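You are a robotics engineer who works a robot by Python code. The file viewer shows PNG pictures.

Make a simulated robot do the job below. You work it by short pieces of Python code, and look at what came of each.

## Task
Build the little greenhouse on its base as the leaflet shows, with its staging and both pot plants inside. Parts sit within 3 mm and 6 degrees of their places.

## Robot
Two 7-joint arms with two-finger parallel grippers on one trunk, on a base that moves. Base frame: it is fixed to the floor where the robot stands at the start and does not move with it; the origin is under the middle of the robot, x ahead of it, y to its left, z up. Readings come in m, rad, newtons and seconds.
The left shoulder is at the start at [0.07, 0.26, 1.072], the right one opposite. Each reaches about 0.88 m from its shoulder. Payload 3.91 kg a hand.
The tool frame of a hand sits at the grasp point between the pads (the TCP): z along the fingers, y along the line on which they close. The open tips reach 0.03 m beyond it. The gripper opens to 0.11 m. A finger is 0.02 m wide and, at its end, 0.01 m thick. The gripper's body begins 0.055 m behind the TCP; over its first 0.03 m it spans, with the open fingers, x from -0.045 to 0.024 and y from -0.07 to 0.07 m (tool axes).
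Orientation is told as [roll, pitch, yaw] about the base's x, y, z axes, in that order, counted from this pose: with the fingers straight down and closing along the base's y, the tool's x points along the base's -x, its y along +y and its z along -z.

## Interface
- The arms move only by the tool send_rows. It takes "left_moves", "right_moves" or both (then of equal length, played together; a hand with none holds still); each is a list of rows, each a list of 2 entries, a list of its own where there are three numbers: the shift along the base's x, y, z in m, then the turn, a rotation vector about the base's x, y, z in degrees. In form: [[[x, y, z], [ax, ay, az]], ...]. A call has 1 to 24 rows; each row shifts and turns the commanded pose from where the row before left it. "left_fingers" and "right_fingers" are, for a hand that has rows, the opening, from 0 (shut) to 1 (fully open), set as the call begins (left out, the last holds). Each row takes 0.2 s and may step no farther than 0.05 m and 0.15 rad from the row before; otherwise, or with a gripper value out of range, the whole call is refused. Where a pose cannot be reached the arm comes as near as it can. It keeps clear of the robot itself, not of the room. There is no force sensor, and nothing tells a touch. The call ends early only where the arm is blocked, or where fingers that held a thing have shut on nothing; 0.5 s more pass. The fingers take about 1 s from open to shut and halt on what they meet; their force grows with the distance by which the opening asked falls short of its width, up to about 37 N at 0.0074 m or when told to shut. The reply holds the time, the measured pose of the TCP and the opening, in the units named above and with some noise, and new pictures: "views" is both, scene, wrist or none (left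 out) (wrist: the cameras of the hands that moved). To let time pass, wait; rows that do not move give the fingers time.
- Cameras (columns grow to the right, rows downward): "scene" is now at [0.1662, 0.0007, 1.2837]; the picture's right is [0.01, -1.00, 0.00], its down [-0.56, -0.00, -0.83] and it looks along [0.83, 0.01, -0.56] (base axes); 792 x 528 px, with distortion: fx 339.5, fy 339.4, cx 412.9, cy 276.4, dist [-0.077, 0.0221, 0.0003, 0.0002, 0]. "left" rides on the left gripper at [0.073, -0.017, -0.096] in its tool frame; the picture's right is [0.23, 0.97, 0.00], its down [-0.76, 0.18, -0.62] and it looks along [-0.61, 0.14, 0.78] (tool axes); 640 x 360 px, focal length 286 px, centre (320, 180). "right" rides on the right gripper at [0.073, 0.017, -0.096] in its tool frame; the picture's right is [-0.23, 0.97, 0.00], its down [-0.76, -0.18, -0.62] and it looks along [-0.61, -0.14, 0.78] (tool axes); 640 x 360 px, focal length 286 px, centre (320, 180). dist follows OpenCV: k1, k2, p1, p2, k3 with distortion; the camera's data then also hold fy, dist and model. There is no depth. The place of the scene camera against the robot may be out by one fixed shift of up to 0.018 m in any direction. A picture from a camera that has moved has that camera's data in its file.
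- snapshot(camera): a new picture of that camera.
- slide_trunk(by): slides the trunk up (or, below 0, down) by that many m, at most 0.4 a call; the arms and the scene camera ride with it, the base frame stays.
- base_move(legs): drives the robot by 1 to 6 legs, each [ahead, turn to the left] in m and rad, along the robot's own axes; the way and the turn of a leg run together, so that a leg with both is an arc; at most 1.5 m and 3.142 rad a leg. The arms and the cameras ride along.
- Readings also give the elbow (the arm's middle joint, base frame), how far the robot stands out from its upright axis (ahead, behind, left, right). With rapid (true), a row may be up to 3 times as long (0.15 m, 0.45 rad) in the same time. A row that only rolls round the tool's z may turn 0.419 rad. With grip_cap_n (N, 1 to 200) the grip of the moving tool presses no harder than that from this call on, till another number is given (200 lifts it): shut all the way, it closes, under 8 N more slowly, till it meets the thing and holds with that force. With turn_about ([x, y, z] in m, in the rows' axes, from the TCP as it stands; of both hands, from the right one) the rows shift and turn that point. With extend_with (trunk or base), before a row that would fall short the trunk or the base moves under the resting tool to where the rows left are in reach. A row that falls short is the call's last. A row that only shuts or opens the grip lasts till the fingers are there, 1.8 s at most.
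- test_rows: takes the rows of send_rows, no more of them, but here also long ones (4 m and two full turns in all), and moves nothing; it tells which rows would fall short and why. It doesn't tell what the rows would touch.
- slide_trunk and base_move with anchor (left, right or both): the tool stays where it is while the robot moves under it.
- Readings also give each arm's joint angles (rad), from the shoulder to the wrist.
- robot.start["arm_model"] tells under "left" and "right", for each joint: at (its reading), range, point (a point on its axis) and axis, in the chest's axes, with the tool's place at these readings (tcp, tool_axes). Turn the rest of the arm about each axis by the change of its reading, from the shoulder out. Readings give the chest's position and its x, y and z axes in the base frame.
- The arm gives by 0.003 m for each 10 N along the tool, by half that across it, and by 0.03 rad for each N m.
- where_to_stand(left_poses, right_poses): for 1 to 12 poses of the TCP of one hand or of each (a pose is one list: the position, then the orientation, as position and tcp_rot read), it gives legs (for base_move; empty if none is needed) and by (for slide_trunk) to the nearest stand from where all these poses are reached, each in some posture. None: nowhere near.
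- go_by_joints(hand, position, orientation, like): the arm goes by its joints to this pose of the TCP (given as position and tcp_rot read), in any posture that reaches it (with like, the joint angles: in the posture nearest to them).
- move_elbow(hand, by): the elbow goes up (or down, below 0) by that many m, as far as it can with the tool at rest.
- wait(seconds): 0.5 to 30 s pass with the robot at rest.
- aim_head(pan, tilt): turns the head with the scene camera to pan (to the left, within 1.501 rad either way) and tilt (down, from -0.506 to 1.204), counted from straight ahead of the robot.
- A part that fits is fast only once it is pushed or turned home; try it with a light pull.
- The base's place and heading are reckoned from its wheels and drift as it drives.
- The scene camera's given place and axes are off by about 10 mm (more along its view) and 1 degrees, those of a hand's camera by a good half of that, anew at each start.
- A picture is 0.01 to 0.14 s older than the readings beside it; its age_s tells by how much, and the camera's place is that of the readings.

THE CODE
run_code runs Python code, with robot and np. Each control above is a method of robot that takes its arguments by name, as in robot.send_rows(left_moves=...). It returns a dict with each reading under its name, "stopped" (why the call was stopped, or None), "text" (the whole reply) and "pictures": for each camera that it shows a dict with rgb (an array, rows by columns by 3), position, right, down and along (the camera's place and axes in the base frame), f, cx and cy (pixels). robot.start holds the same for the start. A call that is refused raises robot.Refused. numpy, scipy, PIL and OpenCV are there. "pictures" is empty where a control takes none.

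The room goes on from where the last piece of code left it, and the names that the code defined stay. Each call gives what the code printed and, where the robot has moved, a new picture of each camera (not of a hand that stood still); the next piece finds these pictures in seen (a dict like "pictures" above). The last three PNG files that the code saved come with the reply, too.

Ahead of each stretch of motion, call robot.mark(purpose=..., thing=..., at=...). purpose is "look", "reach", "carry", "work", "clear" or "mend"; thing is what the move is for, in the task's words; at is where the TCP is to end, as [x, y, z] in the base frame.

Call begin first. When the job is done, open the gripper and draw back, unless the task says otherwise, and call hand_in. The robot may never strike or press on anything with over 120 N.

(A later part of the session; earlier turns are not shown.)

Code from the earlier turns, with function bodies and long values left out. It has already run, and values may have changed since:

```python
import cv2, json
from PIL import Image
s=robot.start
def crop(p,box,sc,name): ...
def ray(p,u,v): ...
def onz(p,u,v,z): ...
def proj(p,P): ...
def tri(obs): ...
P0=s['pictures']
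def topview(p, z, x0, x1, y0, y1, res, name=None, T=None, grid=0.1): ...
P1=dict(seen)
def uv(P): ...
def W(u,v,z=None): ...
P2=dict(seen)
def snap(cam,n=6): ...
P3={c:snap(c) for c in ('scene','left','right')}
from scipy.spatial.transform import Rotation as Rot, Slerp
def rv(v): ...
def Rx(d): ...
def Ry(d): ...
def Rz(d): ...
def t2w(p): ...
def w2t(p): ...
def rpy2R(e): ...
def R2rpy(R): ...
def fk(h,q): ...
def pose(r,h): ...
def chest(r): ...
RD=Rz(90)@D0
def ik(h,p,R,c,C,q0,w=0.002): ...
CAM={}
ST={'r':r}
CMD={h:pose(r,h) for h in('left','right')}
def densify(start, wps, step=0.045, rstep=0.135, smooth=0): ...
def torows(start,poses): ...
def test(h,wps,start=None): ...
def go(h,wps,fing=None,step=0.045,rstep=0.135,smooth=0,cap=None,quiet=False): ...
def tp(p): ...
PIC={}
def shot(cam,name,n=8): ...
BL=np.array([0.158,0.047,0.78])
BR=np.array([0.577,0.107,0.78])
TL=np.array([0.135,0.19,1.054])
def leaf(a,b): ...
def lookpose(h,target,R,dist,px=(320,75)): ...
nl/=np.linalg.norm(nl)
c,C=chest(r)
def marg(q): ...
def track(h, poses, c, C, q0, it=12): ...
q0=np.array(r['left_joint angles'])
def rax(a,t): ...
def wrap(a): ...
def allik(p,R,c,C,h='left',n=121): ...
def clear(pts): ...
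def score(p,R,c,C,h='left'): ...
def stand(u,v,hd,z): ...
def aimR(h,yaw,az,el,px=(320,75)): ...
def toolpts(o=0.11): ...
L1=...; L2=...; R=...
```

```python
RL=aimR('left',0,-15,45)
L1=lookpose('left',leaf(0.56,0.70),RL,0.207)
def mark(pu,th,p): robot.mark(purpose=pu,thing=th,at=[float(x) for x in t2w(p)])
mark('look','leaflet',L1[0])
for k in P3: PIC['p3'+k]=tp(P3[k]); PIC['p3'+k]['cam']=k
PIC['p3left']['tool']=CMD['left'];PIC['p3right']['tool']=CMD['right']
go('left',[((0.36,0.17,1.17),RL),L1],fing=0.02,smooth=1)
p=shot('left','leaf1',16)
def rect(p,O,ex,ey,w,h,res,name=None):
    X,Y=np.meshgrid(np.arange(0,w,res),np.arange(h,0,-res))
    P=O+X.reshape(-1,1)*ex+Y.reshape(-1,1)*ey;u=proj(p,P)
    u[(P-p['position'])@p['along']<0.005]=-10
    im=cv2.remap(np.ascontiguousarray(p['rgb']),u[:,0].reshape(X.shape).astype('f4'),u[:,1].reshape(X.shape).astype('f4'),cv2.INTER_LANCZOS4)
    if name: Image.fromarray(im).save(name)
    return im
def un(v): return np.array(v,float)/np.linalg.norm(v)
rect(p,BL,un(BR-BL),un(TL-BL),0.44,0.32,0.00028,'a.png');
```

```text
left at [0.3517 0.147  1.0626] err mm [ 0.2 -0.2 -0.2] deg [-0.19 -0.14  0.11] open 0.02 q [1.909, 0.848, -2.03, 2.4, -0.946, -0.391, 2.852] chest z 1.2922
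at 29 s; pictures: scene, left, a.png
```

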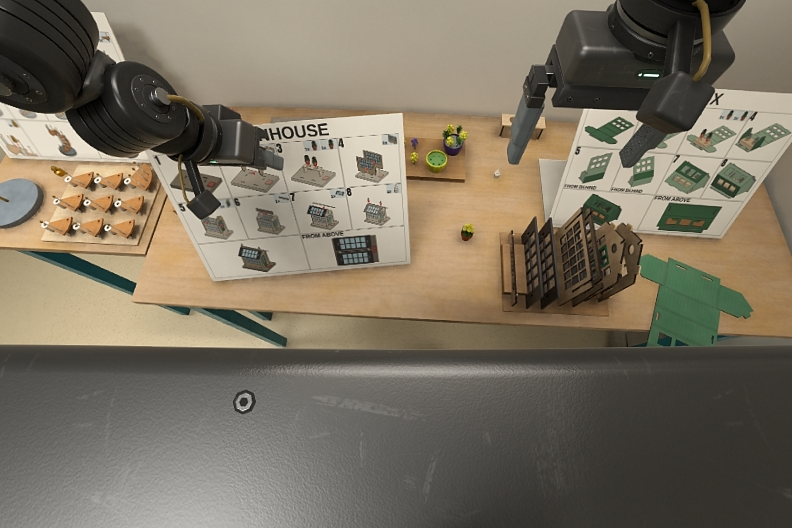

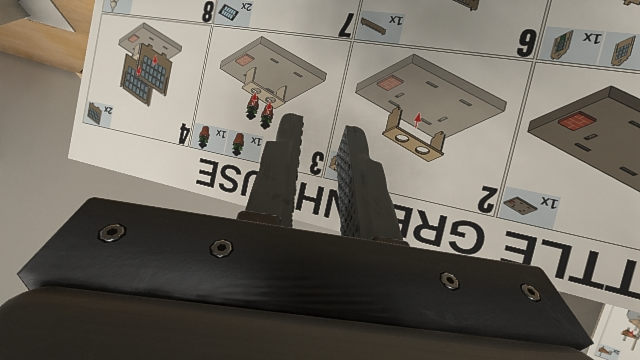

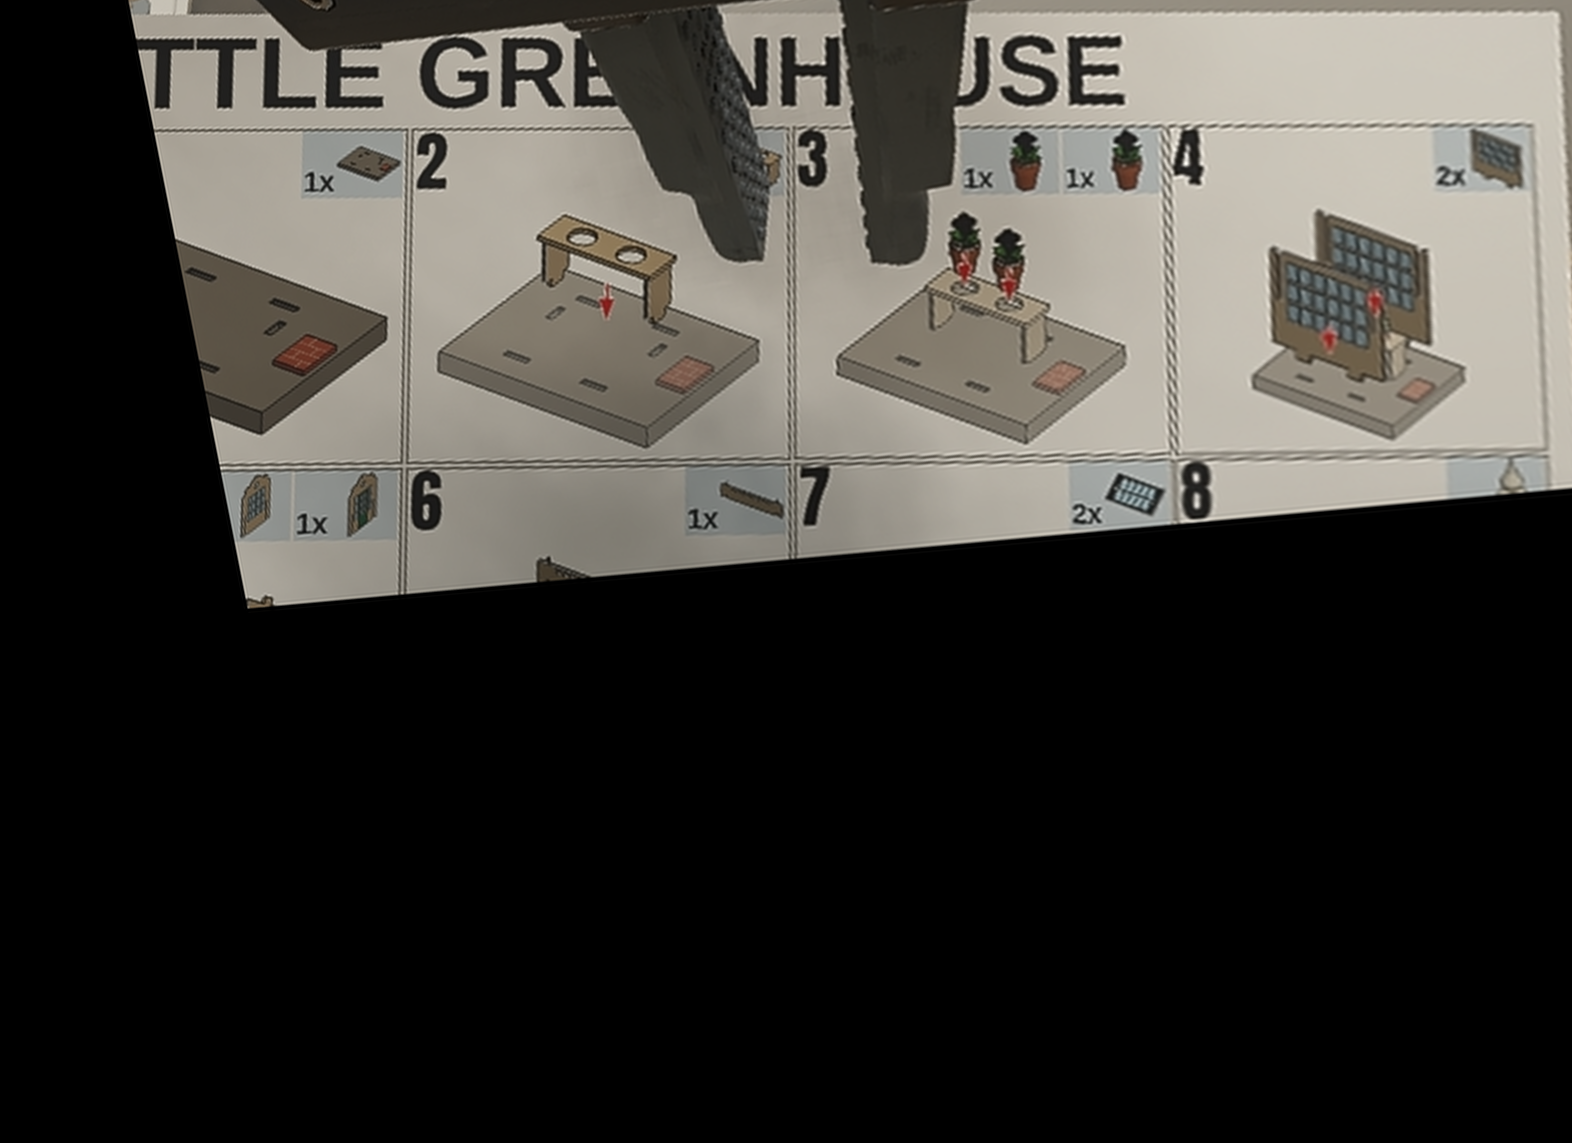

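```python
ex,ey=un(BR-BL),un(TL-BL)
im=rect(PIC['leaf1'],BL+0.245*ex+0.225*ey,ex,ey,0.085,0.065,0.00007)
Image.fromarray((255*(im/255.)**0.6).astype('u1')).save('b.png')
L2=lookpose('left',leaf(0.56,0.335),RL,0.205)
mark('look','leaflet',L2[0])
go('left',[L2],step=0.035)
p=shot('left','leaf2',16)
rect(p,BL,ex,ey,0.44,0.21,0.00024,'a.png');
```

```text
left at [0.3602 0.099  0.9611] err mm [-0.1  2.7 -0.3] deg [-0.19 -0.14  0.11] open 0.02 q [1.592, 0.836, -2.098, 2.429, -0.803, -0.75, 2.716] chest z 1.292
at 31 s; pictures: scene, left, b.png, a.png
```

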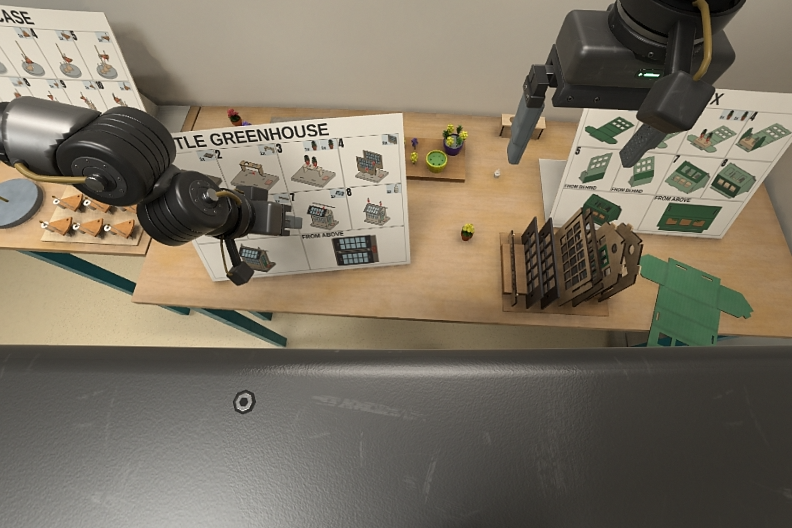

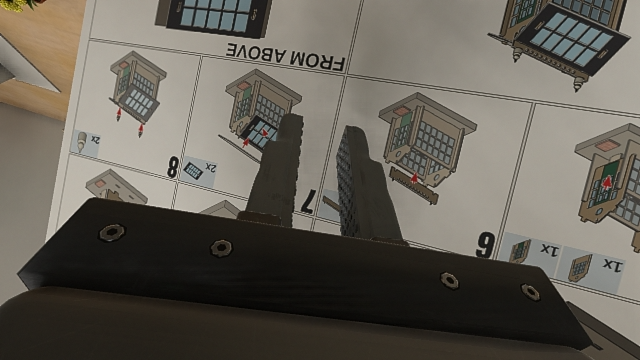

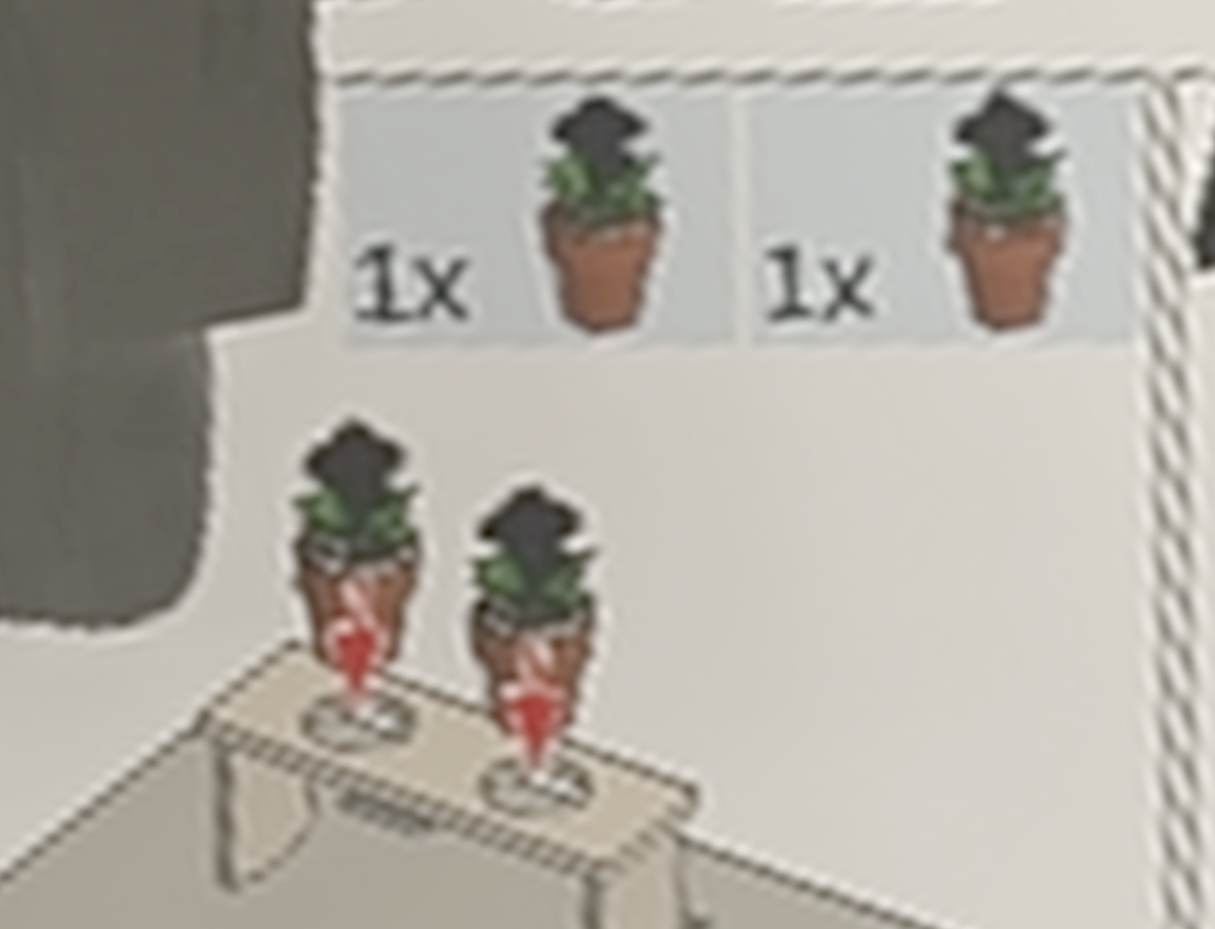

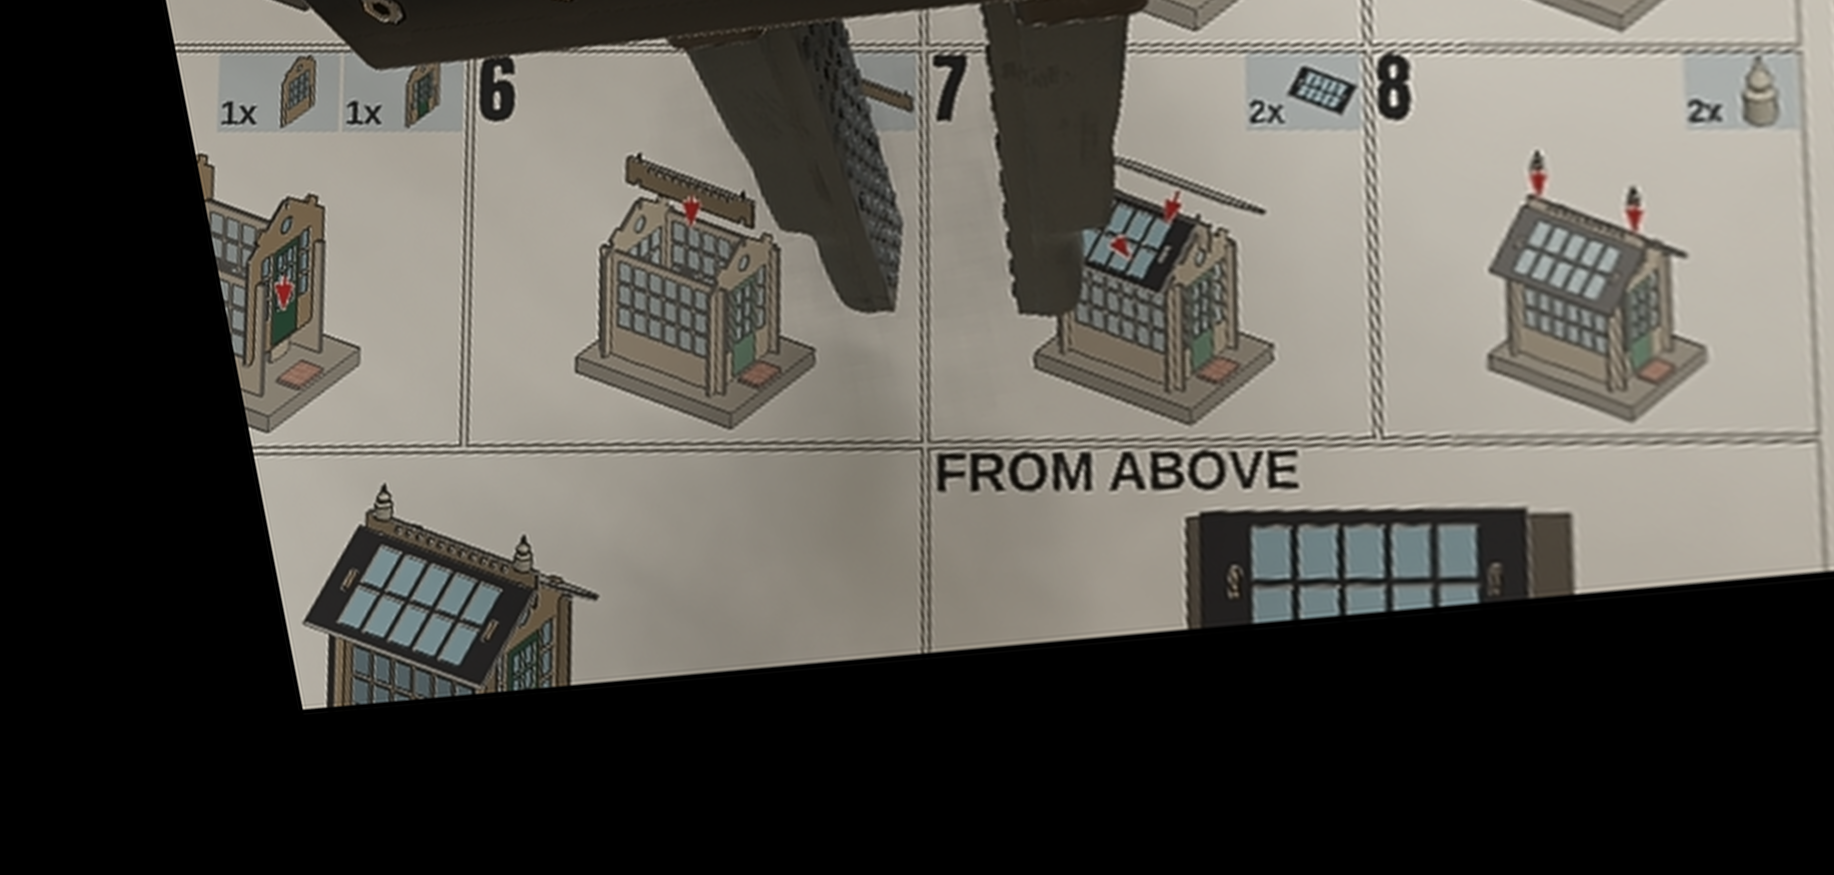

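```python
p=shot('scene','sc4',24)
crop(p,(680,95,792,165),12,'a.png')
def tile(items,name,cols=None):
    ims=[]
    for p,box,sc in items:
        im=Image.fromarray(p['rgb']).crop(box);ims.append(im.resize((int(im.width*sc),int(im.height*sc)),Image.LANCZOS))
    cols=cols or len(ims);w=max(i.width for i in ims);h=max(i.height for i in ims)
    o=Image.new('RGB',(w*cols,h*int(np.ceil(len(ims)/cols))))
    for k,i in enumerate(ims): o.paste(i,((k%cols)*w,(k//cols)*h))
    o.save(name)
tile([(P0['scene'],(335,255,395,320),12),(P2['scene'],(205,353,265,418),12)],'b.png')
im=rect(PIC['leaf1'],BL+0.335*ex+0.19*ey,ex,ey,0.085,0.08,0.00008)
Image.fromarray((255*(im/255.)**0.6).astype('u1')).save('c.png')
```

```text
at 31 s; pictures: a.png, b.png, c.png
```

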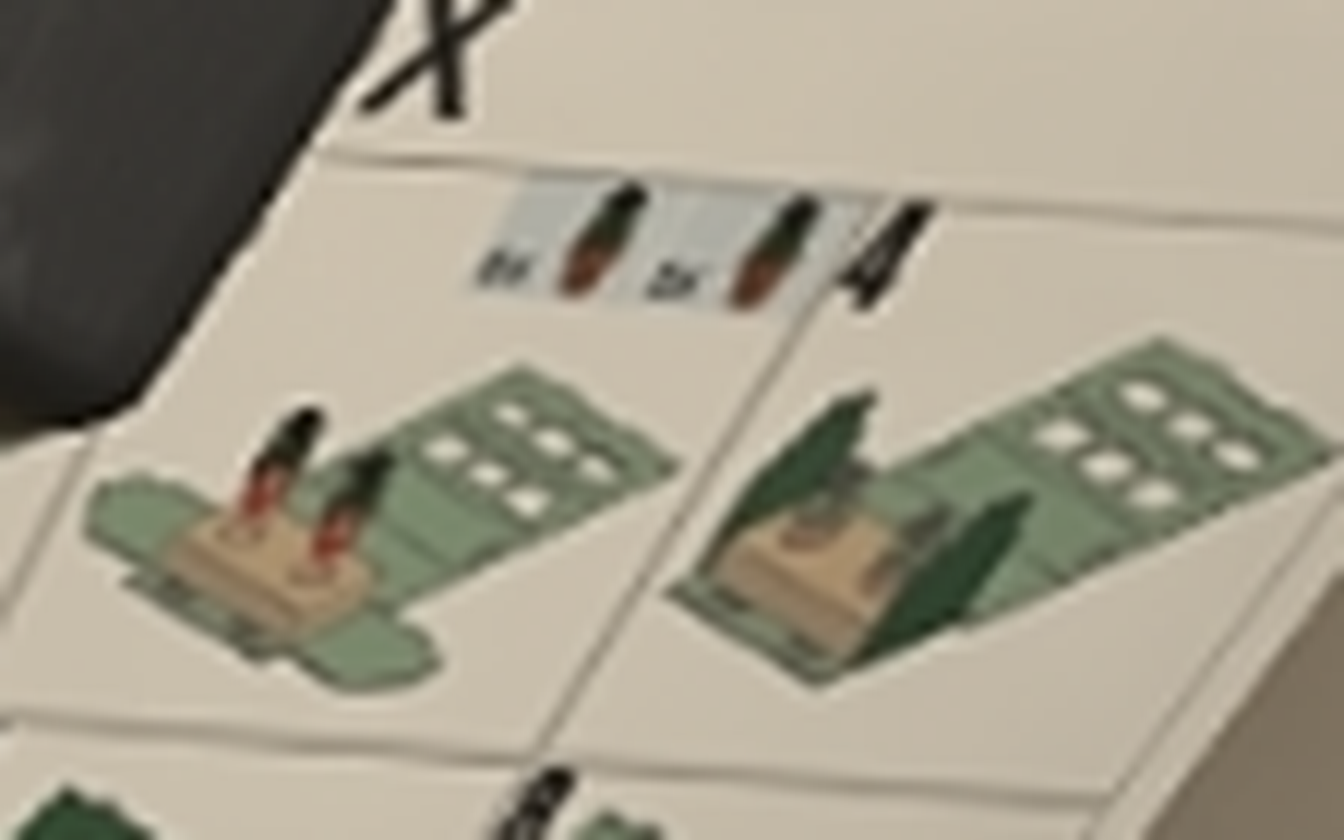

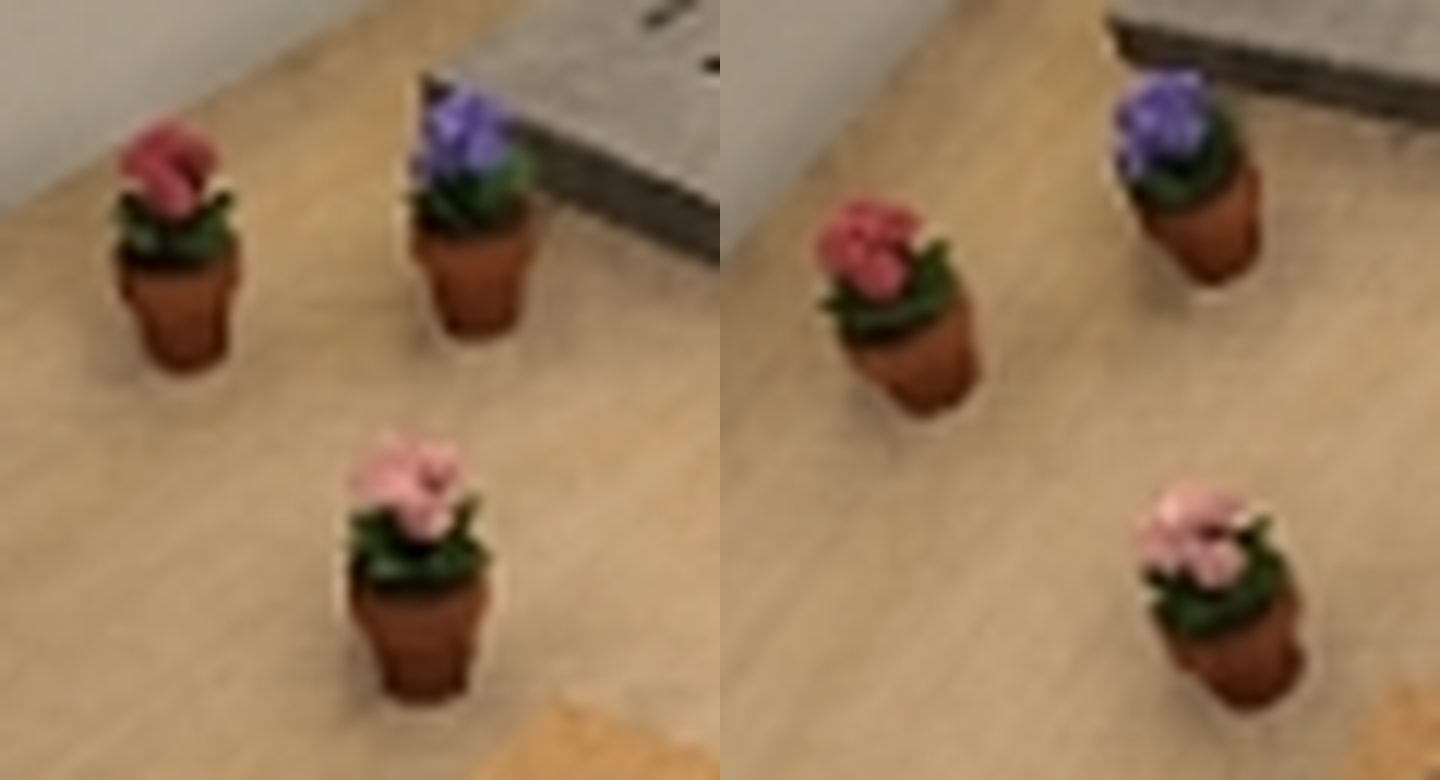

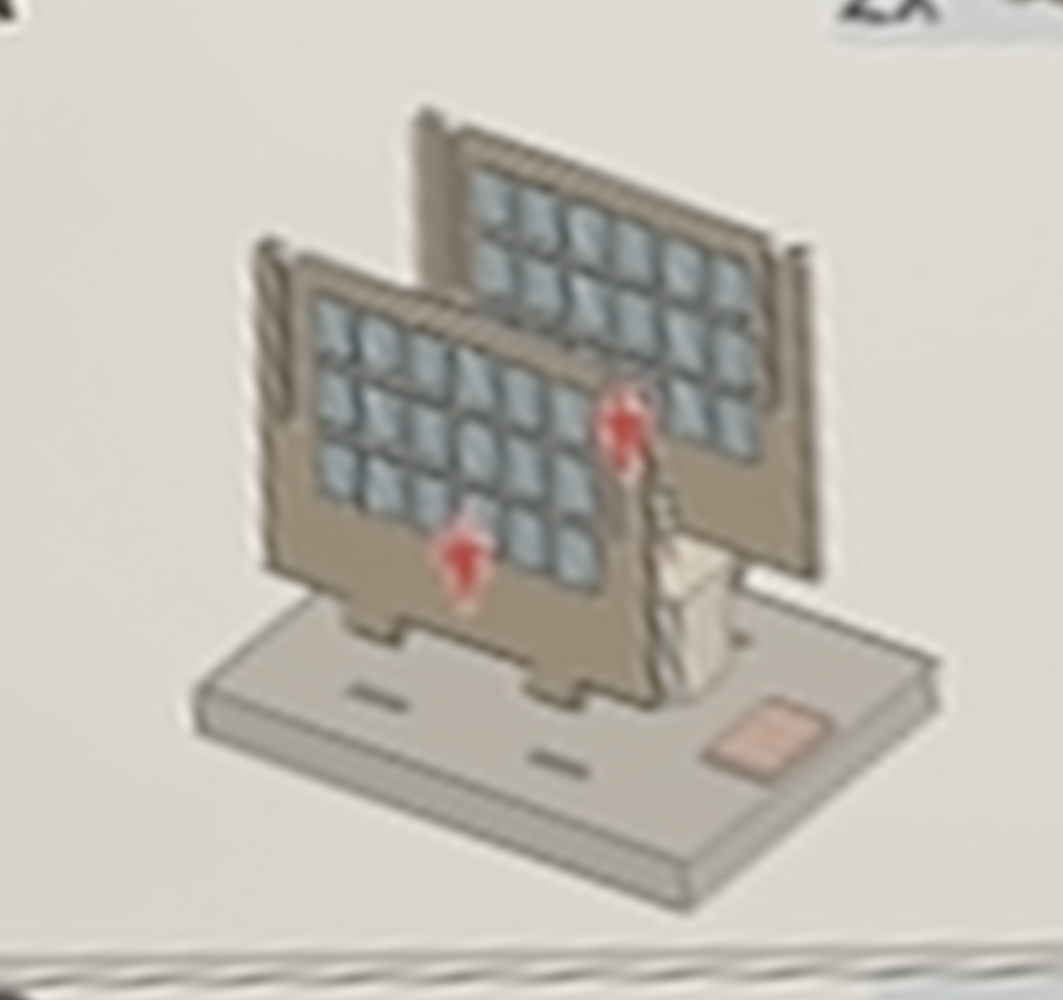

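```python
def go2(wl,wr,fl=None,fr=None,step=0.045,rstep=0.135,smooth=0):
    n=max(len(densify(CMD['left'],wl,step,rstep)),len(densify(CMD['right'],wr,step,rstep)));out={}
    for h,w in(('left',wl),('right',wr)):
        k=1.0
        while len(densify(CMD[h],w,step*k,rstep*k))<n: k*=0.99
        out[h]=densify(CMD[h],w,step*k,rstep*k,smooth)
    kw={h+'_moves':torows(CMD[h],out[h]) for h in out}
    if fl is not None: kw['left_fingers']=fl/0.11
    if fr is not None: kw['right_fingers']=fr/0.11
    q=robot.send_rows(**kw);ST['r']=q
    for h in out: CMD[h]=out[h][-1];print(h,pose(q,h)[0],(pose(q,h)[0]-CMD[h][0])*1000,q[h+'_joint angles'])
    print(q['stopped'],q['text'].split('head pan, tilt')[-1].split('\n')[1:]);return q
mark('reach','staging',(0.36,0.2,1.2))
q=go2([((0.35,0.13,1.08),RL),((0.36,0.2,1.2),Rz(-36)@RD)],[((0.95,0.06,1.22),Rz(-20)@RD)],fl=0.06,smooth=1)
assert not q['stopped']
p=shot('left','up1')
mark('reach','staging',(0.86,0.29,1.2))
r=robot.base_move(legs=[[0.06,0],[0.045,-0.95]]);ST['r']=r
print(r['text']);print(uv(r['robot x, y, heading']));CMD={h:pose(r,h) for h in CMD};print(CMD)
```

```text
left [0.3615 0.1978 1.2004] [ 1.5486 -2.1708  0.4   ] [2.265, 0.457, -2.084, 1.843, -1.237, 0.546, 2.213]
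right [0.9503 0.0614 1.2202] [0.2748 1.3539 0.2   ] [2.623, 0.997, -2.124, 2.417, -1.429, 0.623, -3.009]
None []
t: 37.1
left_position: [1.3394, -0.4542, 1.2008]
left_tcp_rot: [0.0, 0.002, -0.677]
left_opening: 0.0603
left_joint angles: [2.267, 0.459, -2.082, 1.847, -1.239, 0.546, 2.215]
left_elbow: [1.1813, -0.268, 1.5047]
right_position: [1.1746, -1.0358, 1.2196]
right_tcp_rot: [0.002, -0.005, -0.398]
right_opening: 0.11
right_joint angles: [2.62, 1.0, -2.122, 2.416, -1.431, 0.618, -3.011]
right_elbow: [1.0309, -1.2347, 1.4808]
trunk travel left (down, up): [-0.802, 0.138]
robot x, y, heading: [0.8319, -0.674, 0.002]
stands out: [0.56, 0.284, 0.479, 0.639]
chest position: [0.832, -0.6696, 1.2911]
chest axes: [[1.0, -0.0024, 0.0], [0.0024, 1.0, -0.0003], [0.0, 0.0003, 1.0]]
head pan, tilt: [0.002, 1.201]
[ 0.6191 -0.1997]
{'left': (array([0.8837, 0.286 , 1.2008]), array([[-0.9999,  0.0138, -0.002 ],
       [ 0.0138,  0.9999,  0.    ],
       [ 0.002 ,  0.    , -1.    ]])), 'right': (array([ 1.1119, -0.2738,  1.2196]), array([[-0.965 , -0.2621,  0.0043],
       [-0.2621,  0.965 ,  0.0032],
       [-0.005 ,  0.002 , -1.    ]]))}
at 37 s; pictures: scene, right, left
```

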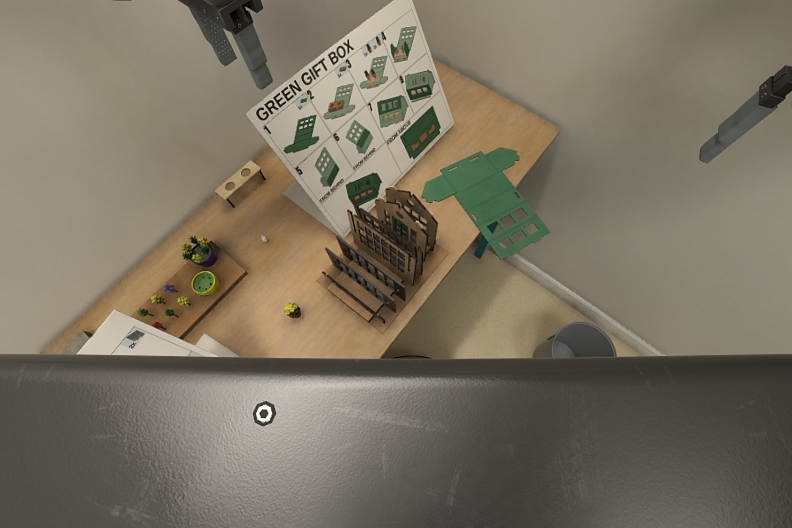

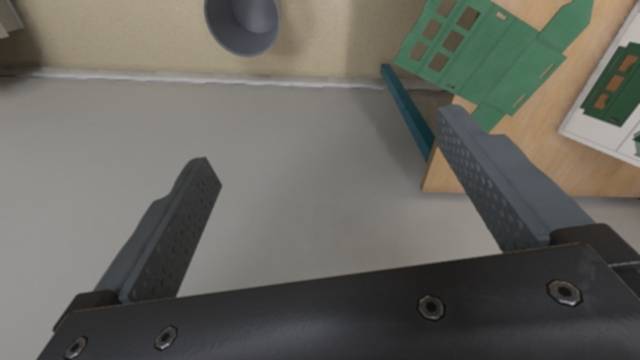

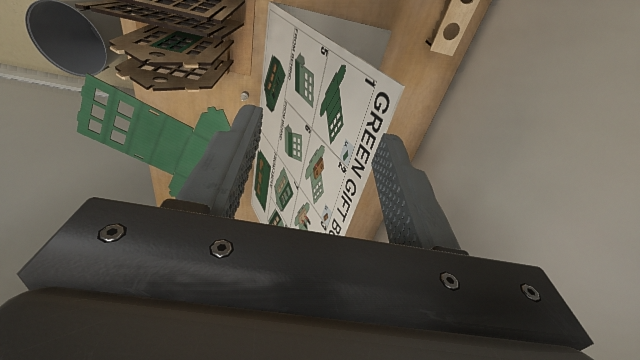

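```python
pl=shot('left','s1',12);ps=shot('scene','sc5',12)
print(pl['f'],pl['cx'],pl['cy'])
def top(p,z,u0,u1,v0,v1,res,name=None,grid=0.05):
    im=rect(p,np.array([u0,v0,z]),np.array([1.,0,0]),np.array([0,1.,0]),u1-u0,v1-v0,res).copy()
    if grid:
        for gv in np.arange(np.ceil(v0/grid)*grid,v1,grid):
            r_=int(round((v1-gv)/res));cv2.putText(im,'%.3f'%gv,(2,r_+4),0,0.4,(255,255,0),1)
            for gu in np.arange(np.ceil(u0/grid)*grid,u1,grid): cv2.circle(im,(int(round((gu-u0)/res)),r_),1,(0,255,255),-1)
        for gu in np.arange(np.ceil(u0/grid)*grid,u1,grid): cv2.putText(im,'%.3f'%gu,(int(round((gu-u0)/res))-18,12),0,0.4,(255,255,0),1)
    if name: Image.fromarray(im).save(name)
    return im
def zoom(p,box,sc,name=None,g=1.0,pts=None,lines=None,tick=10):
    x0,y0,x1,y1=box
    im=np.array(Image.fromarray(p['rgb']).crop(box).resize((int((x1-x0)*sc),int((y1-y0)*sc)),Image.BICUBIC))
    im=(255*(im/255.)**g).astype('u1').copy()
    f=lambda u,v:(int(round(((u-x0+0.5)*sc-0.5)*16)),int(round(((v-y0+0.5)*sc-0.5)*16)))
    for x in range(int(np.ceil(x0/tick))*tick,x1,tick):
        X=f(x,0)[0]//16;cv2.line(im,(X,0),(X,6),(255,255,0),1);cv2.putText(im,str(x),(X-10,18),0,0.38,(255,255,0),1)
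    for y in range(int(np.ceil(y0/tick))*tick,y1,tick):
        Y=f(0,y)[1]//16;cv2.line(im,(0,Y),(6,Y),(255,255,0),1);cv2.putText(im,str(y),(8,Y+4),0,0.38,(255,255,0),1)
    if pts is not None:
        for u,v in proj(p,pts): cv2.circle(im,f(u,v),40,(255,0,255),-1,cv2.LINE_AA,4)
    cols=[(0,255,255),(255,0,255),(255,255,0),(0,255,0),(255,80,80)]
    for k,grp in enumerate(lines or []):
        for L in grp:
            L=np.array(L)
            if ((L-p['position'])@p['along']).min()<0.005: continue
            U=np.array([f(*x) for x in np.clip(proj(p,L),-3000,3000)],np.int32);cv2.polylines(im,[U],False,cols[k%5],1,cv2.LINE_AA,4)
    if name: Image.fromarray(im).save(name)
    return im
zoom(pl,(100,0,520,130),4,'a.png',g=0.8,tick=20)
zoom(ps,(200,90,460,340),5,'b.png',g=0.8,tick=20)
zoom(PIC['up1'],(0,0,640,240),2.6,'c.png',g=0.8,tick=20);
```

```text
286.1 320.0 180.0
at 37 s; pictures: a.png, b.png, c.png
```

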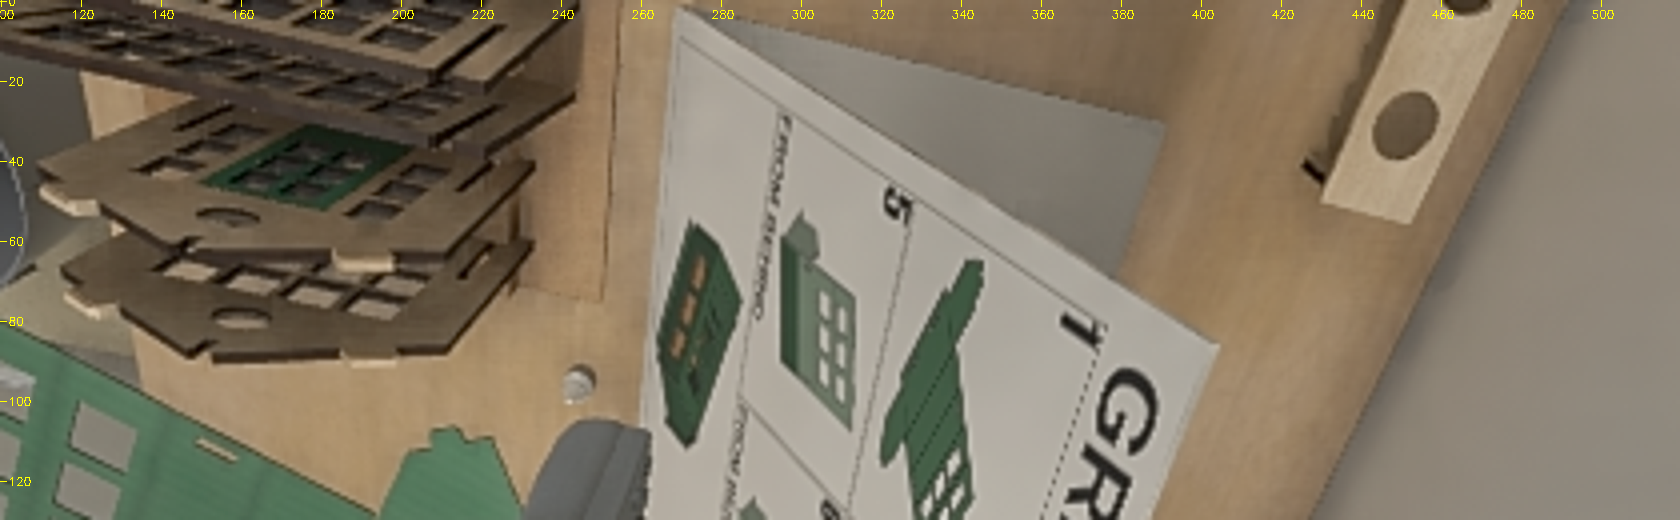

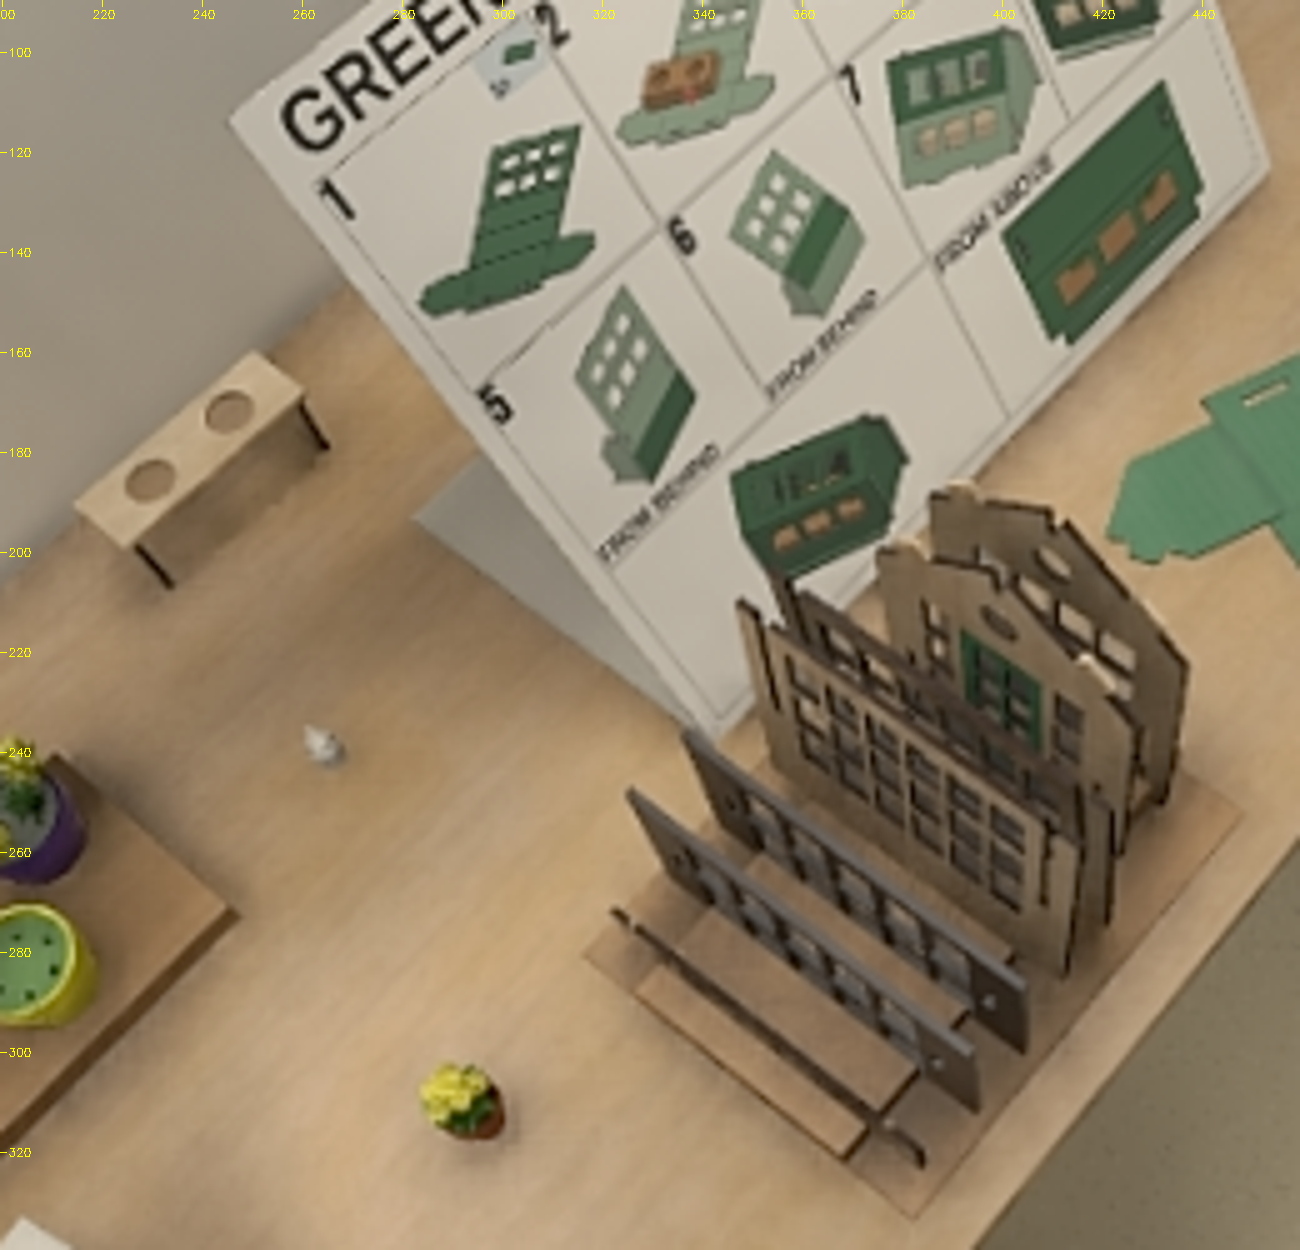

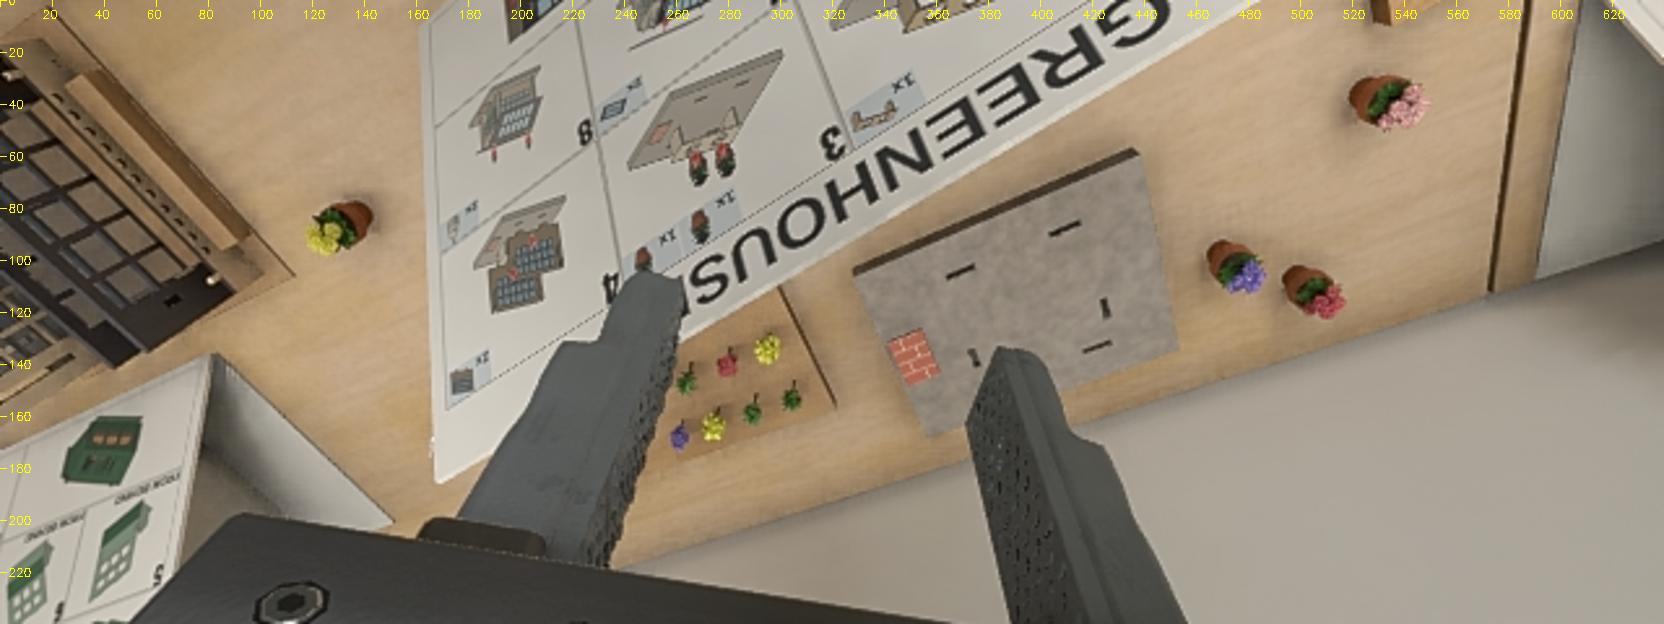

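```python
print('giftTL',tri([(ps,245.2,113.5),(pl,404,85.5)]))
print('hole',tri([(ps,245.2,171.2),(pl,451,31)]))
print('c1',tri([(ps,249.7,159.7),(pl,452,55.5)]),'c2',tri([(ps,261,168),(pl,430,50)]))
print('giftBL',tri([(ps,342.5,236.5),(pl,269,1.5)]),'foot',tri([(ps,282,193),(pl,390.5,30.5)]))
for q_,u_,v_ in((P2['scene'],366,70),(P2['scene'],371,160),(P0['scene'],553,70),(P1['scene'],540,130)):
    o,d=ray(tp(q_),u_,v_);print('room corner',o+d*(1.485-o[0])/d[0])
for u_,v_ in((320,282),(400,237)): print('table back',onz(tp(P0['scene']),u_,v_,0.78))
top(tp(P0['right']),0,-0.7,0.5,0.1,0.9,0.001,'a.png',0.1);
top(tp(P2['right']),0,-0.3,0.5,0.1,0.9,0.001,'b.png',0.1);
```

```text
giftTL (array([0.8887, 0.3666, 1.0388]), [0.0021, 0.0021])
hole (array([0.8605, 0.4767, 0.8349]), [0.0039, 0.0039])
c1 (array([0.8911, 0.4978, 0.8299]), [0.0028, 0.0028]) c2 (array([0.8923, 0.4632, 0.8244]), [0.0032, 0.0032])
giftBL (array([0.886 , 0.2093, 0.7915]), [0.0027, 0.0027]) foot (array([0.8849, 0.4036, 0.786 ]), [0.003, 0.003])
room corner [1.485  0.5254 1.439 ]
room corner [1.485  0.5279 1.0027]
room corner [1.485  0.5243 1.2304]
room corner [1.485  0.5355 1.1807]
table back [0.094  0.5592 0.78  ]
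table back [0.4163 0.5585 0.78  ]
at 37 s; pictures: a.png, b.png
```

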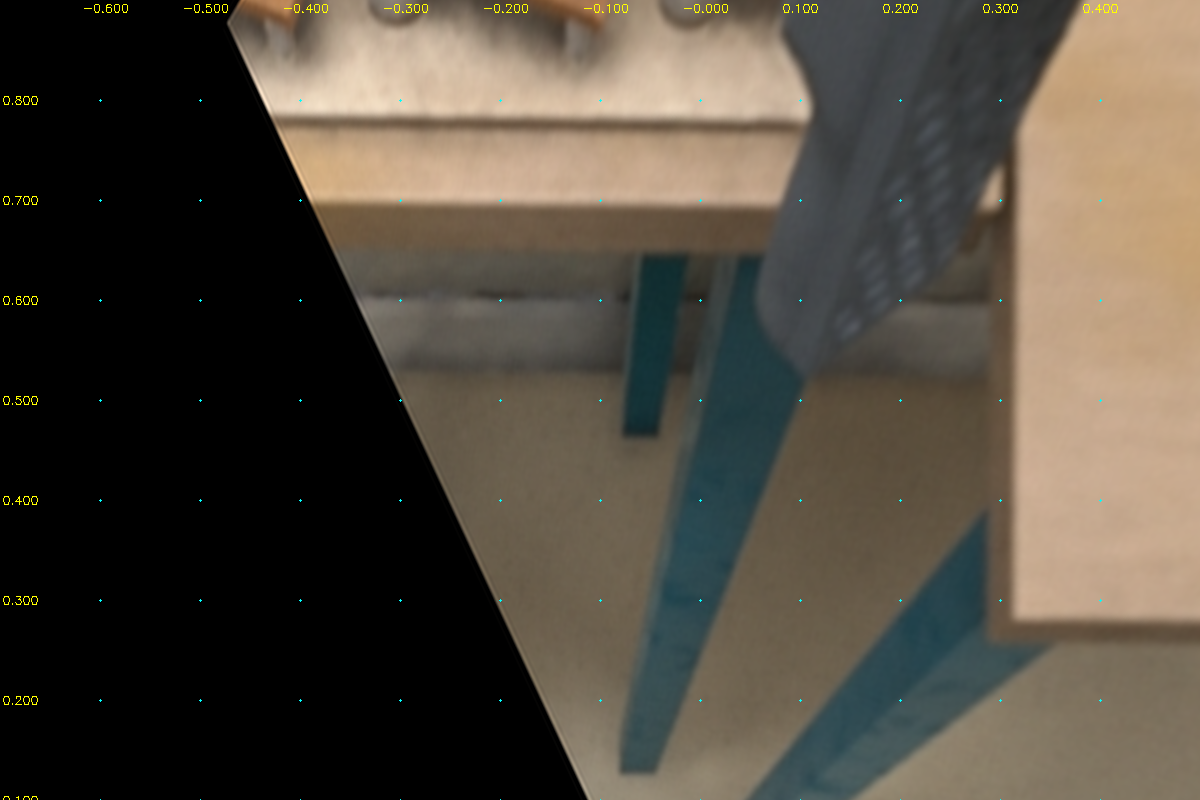

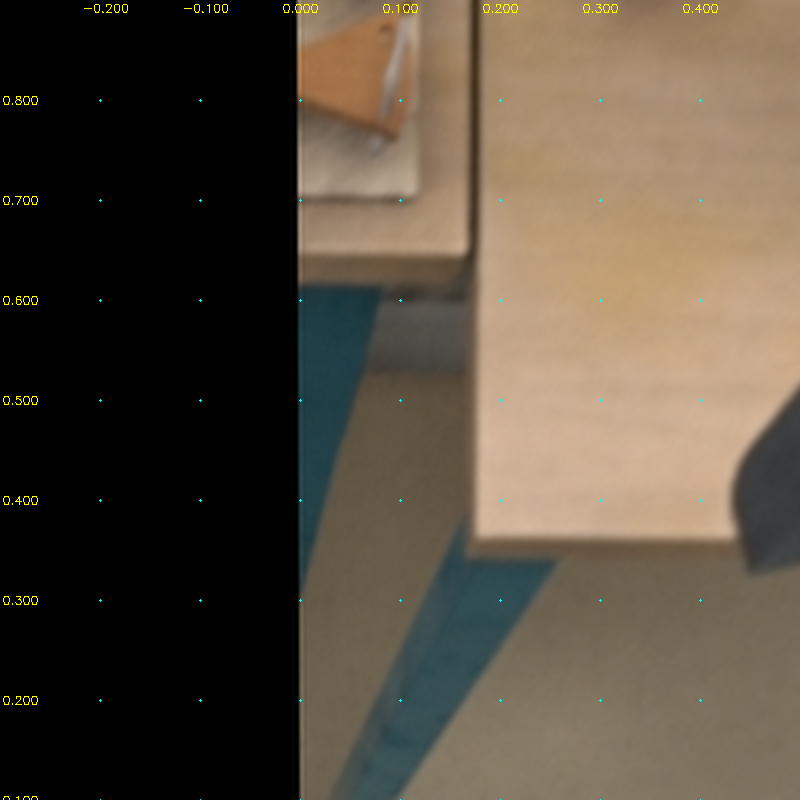

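```python
def toolview(p,cam=None):
    cp,cR=cam or CAM['left'];q=dict(p);q['position']=cp;q['right'],q['down'],q['along']=cR.T;return q
CAM['left']=(np.array([0.073,-0.017,-0.096]),Rot.from_matrix(CAM['left'][1]).as_matrix())
tv=toolview(pl)
def onplane(p,u,v,ax,val):
    o,d=ray(p,u,v);return o+d*(val-o[ax])/d[ax]
for u_,v_ in((90,197),(542,268),(17,273),(592,347)): print(onplane(tv,u_,v_,0,0.024),onplane(tv,u_,v_,2,-0.055))
print('table back',onz(pl,492,0,0.785),onz(pl,427,129,0.785),onz(PIC['up1'],573,113,0.785),onz(PIC['up1'],260,210,0.785))
print('slots',onz(PIC['up1'],422,133,0.80),onz(PIC['up1'],409,87.5,0.80))
# front views of both hands, rectified at their centre planes
pL=np.array(s['left_position']);pR=np.array(s['right_position'])
ims=[]
for pp in(pL,pR):
    im=rect(P0['scene'],pp+[0,0.15,-0.05],np.array([0,-1.,0]),np.array([0,0,1.]),0.3,0.4,0.0004).copy()
    for y in np.arange(-0.08,0.081,0.02): cv2.line(im,(int((0.15+y)/0.0004),0),(int((0.15+y)/0.0004),1000),(0,255,255),1)
    ims.append(im)
Image.fromarray(np.hstack(ims)).save('a.png')
zoom(PIC['leaf1'],(220,100,420,260),7,'b.png',g=0.6);
```

```text
[ 0.024  -0.0541 -0.0521] [ 0.0272 -0.0517 -0.055 ]
[ 0.024   0.0532 -0.0523] [ 0.027   0.0489 -0.055 ]
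[ 0.024  -0.0543 -0.07  ] [-0.0042 -0.0757 -0.055 ]
[ 0.024   0.0517 -0.0713] [-0.0084  0.0972 -0.055 ]
table back [0.8094 0.5402 0.785 ] [1.0341 0.5407 0.785 ] [-0.0233  0.5412  0.785 ] [0.6638 0.5349 0.785 ]
slots [0.2551 0.4626 0.8   ] [0.2598 0.3624 0.8   ]
at 37 s; pictures: a.png, b.png
```

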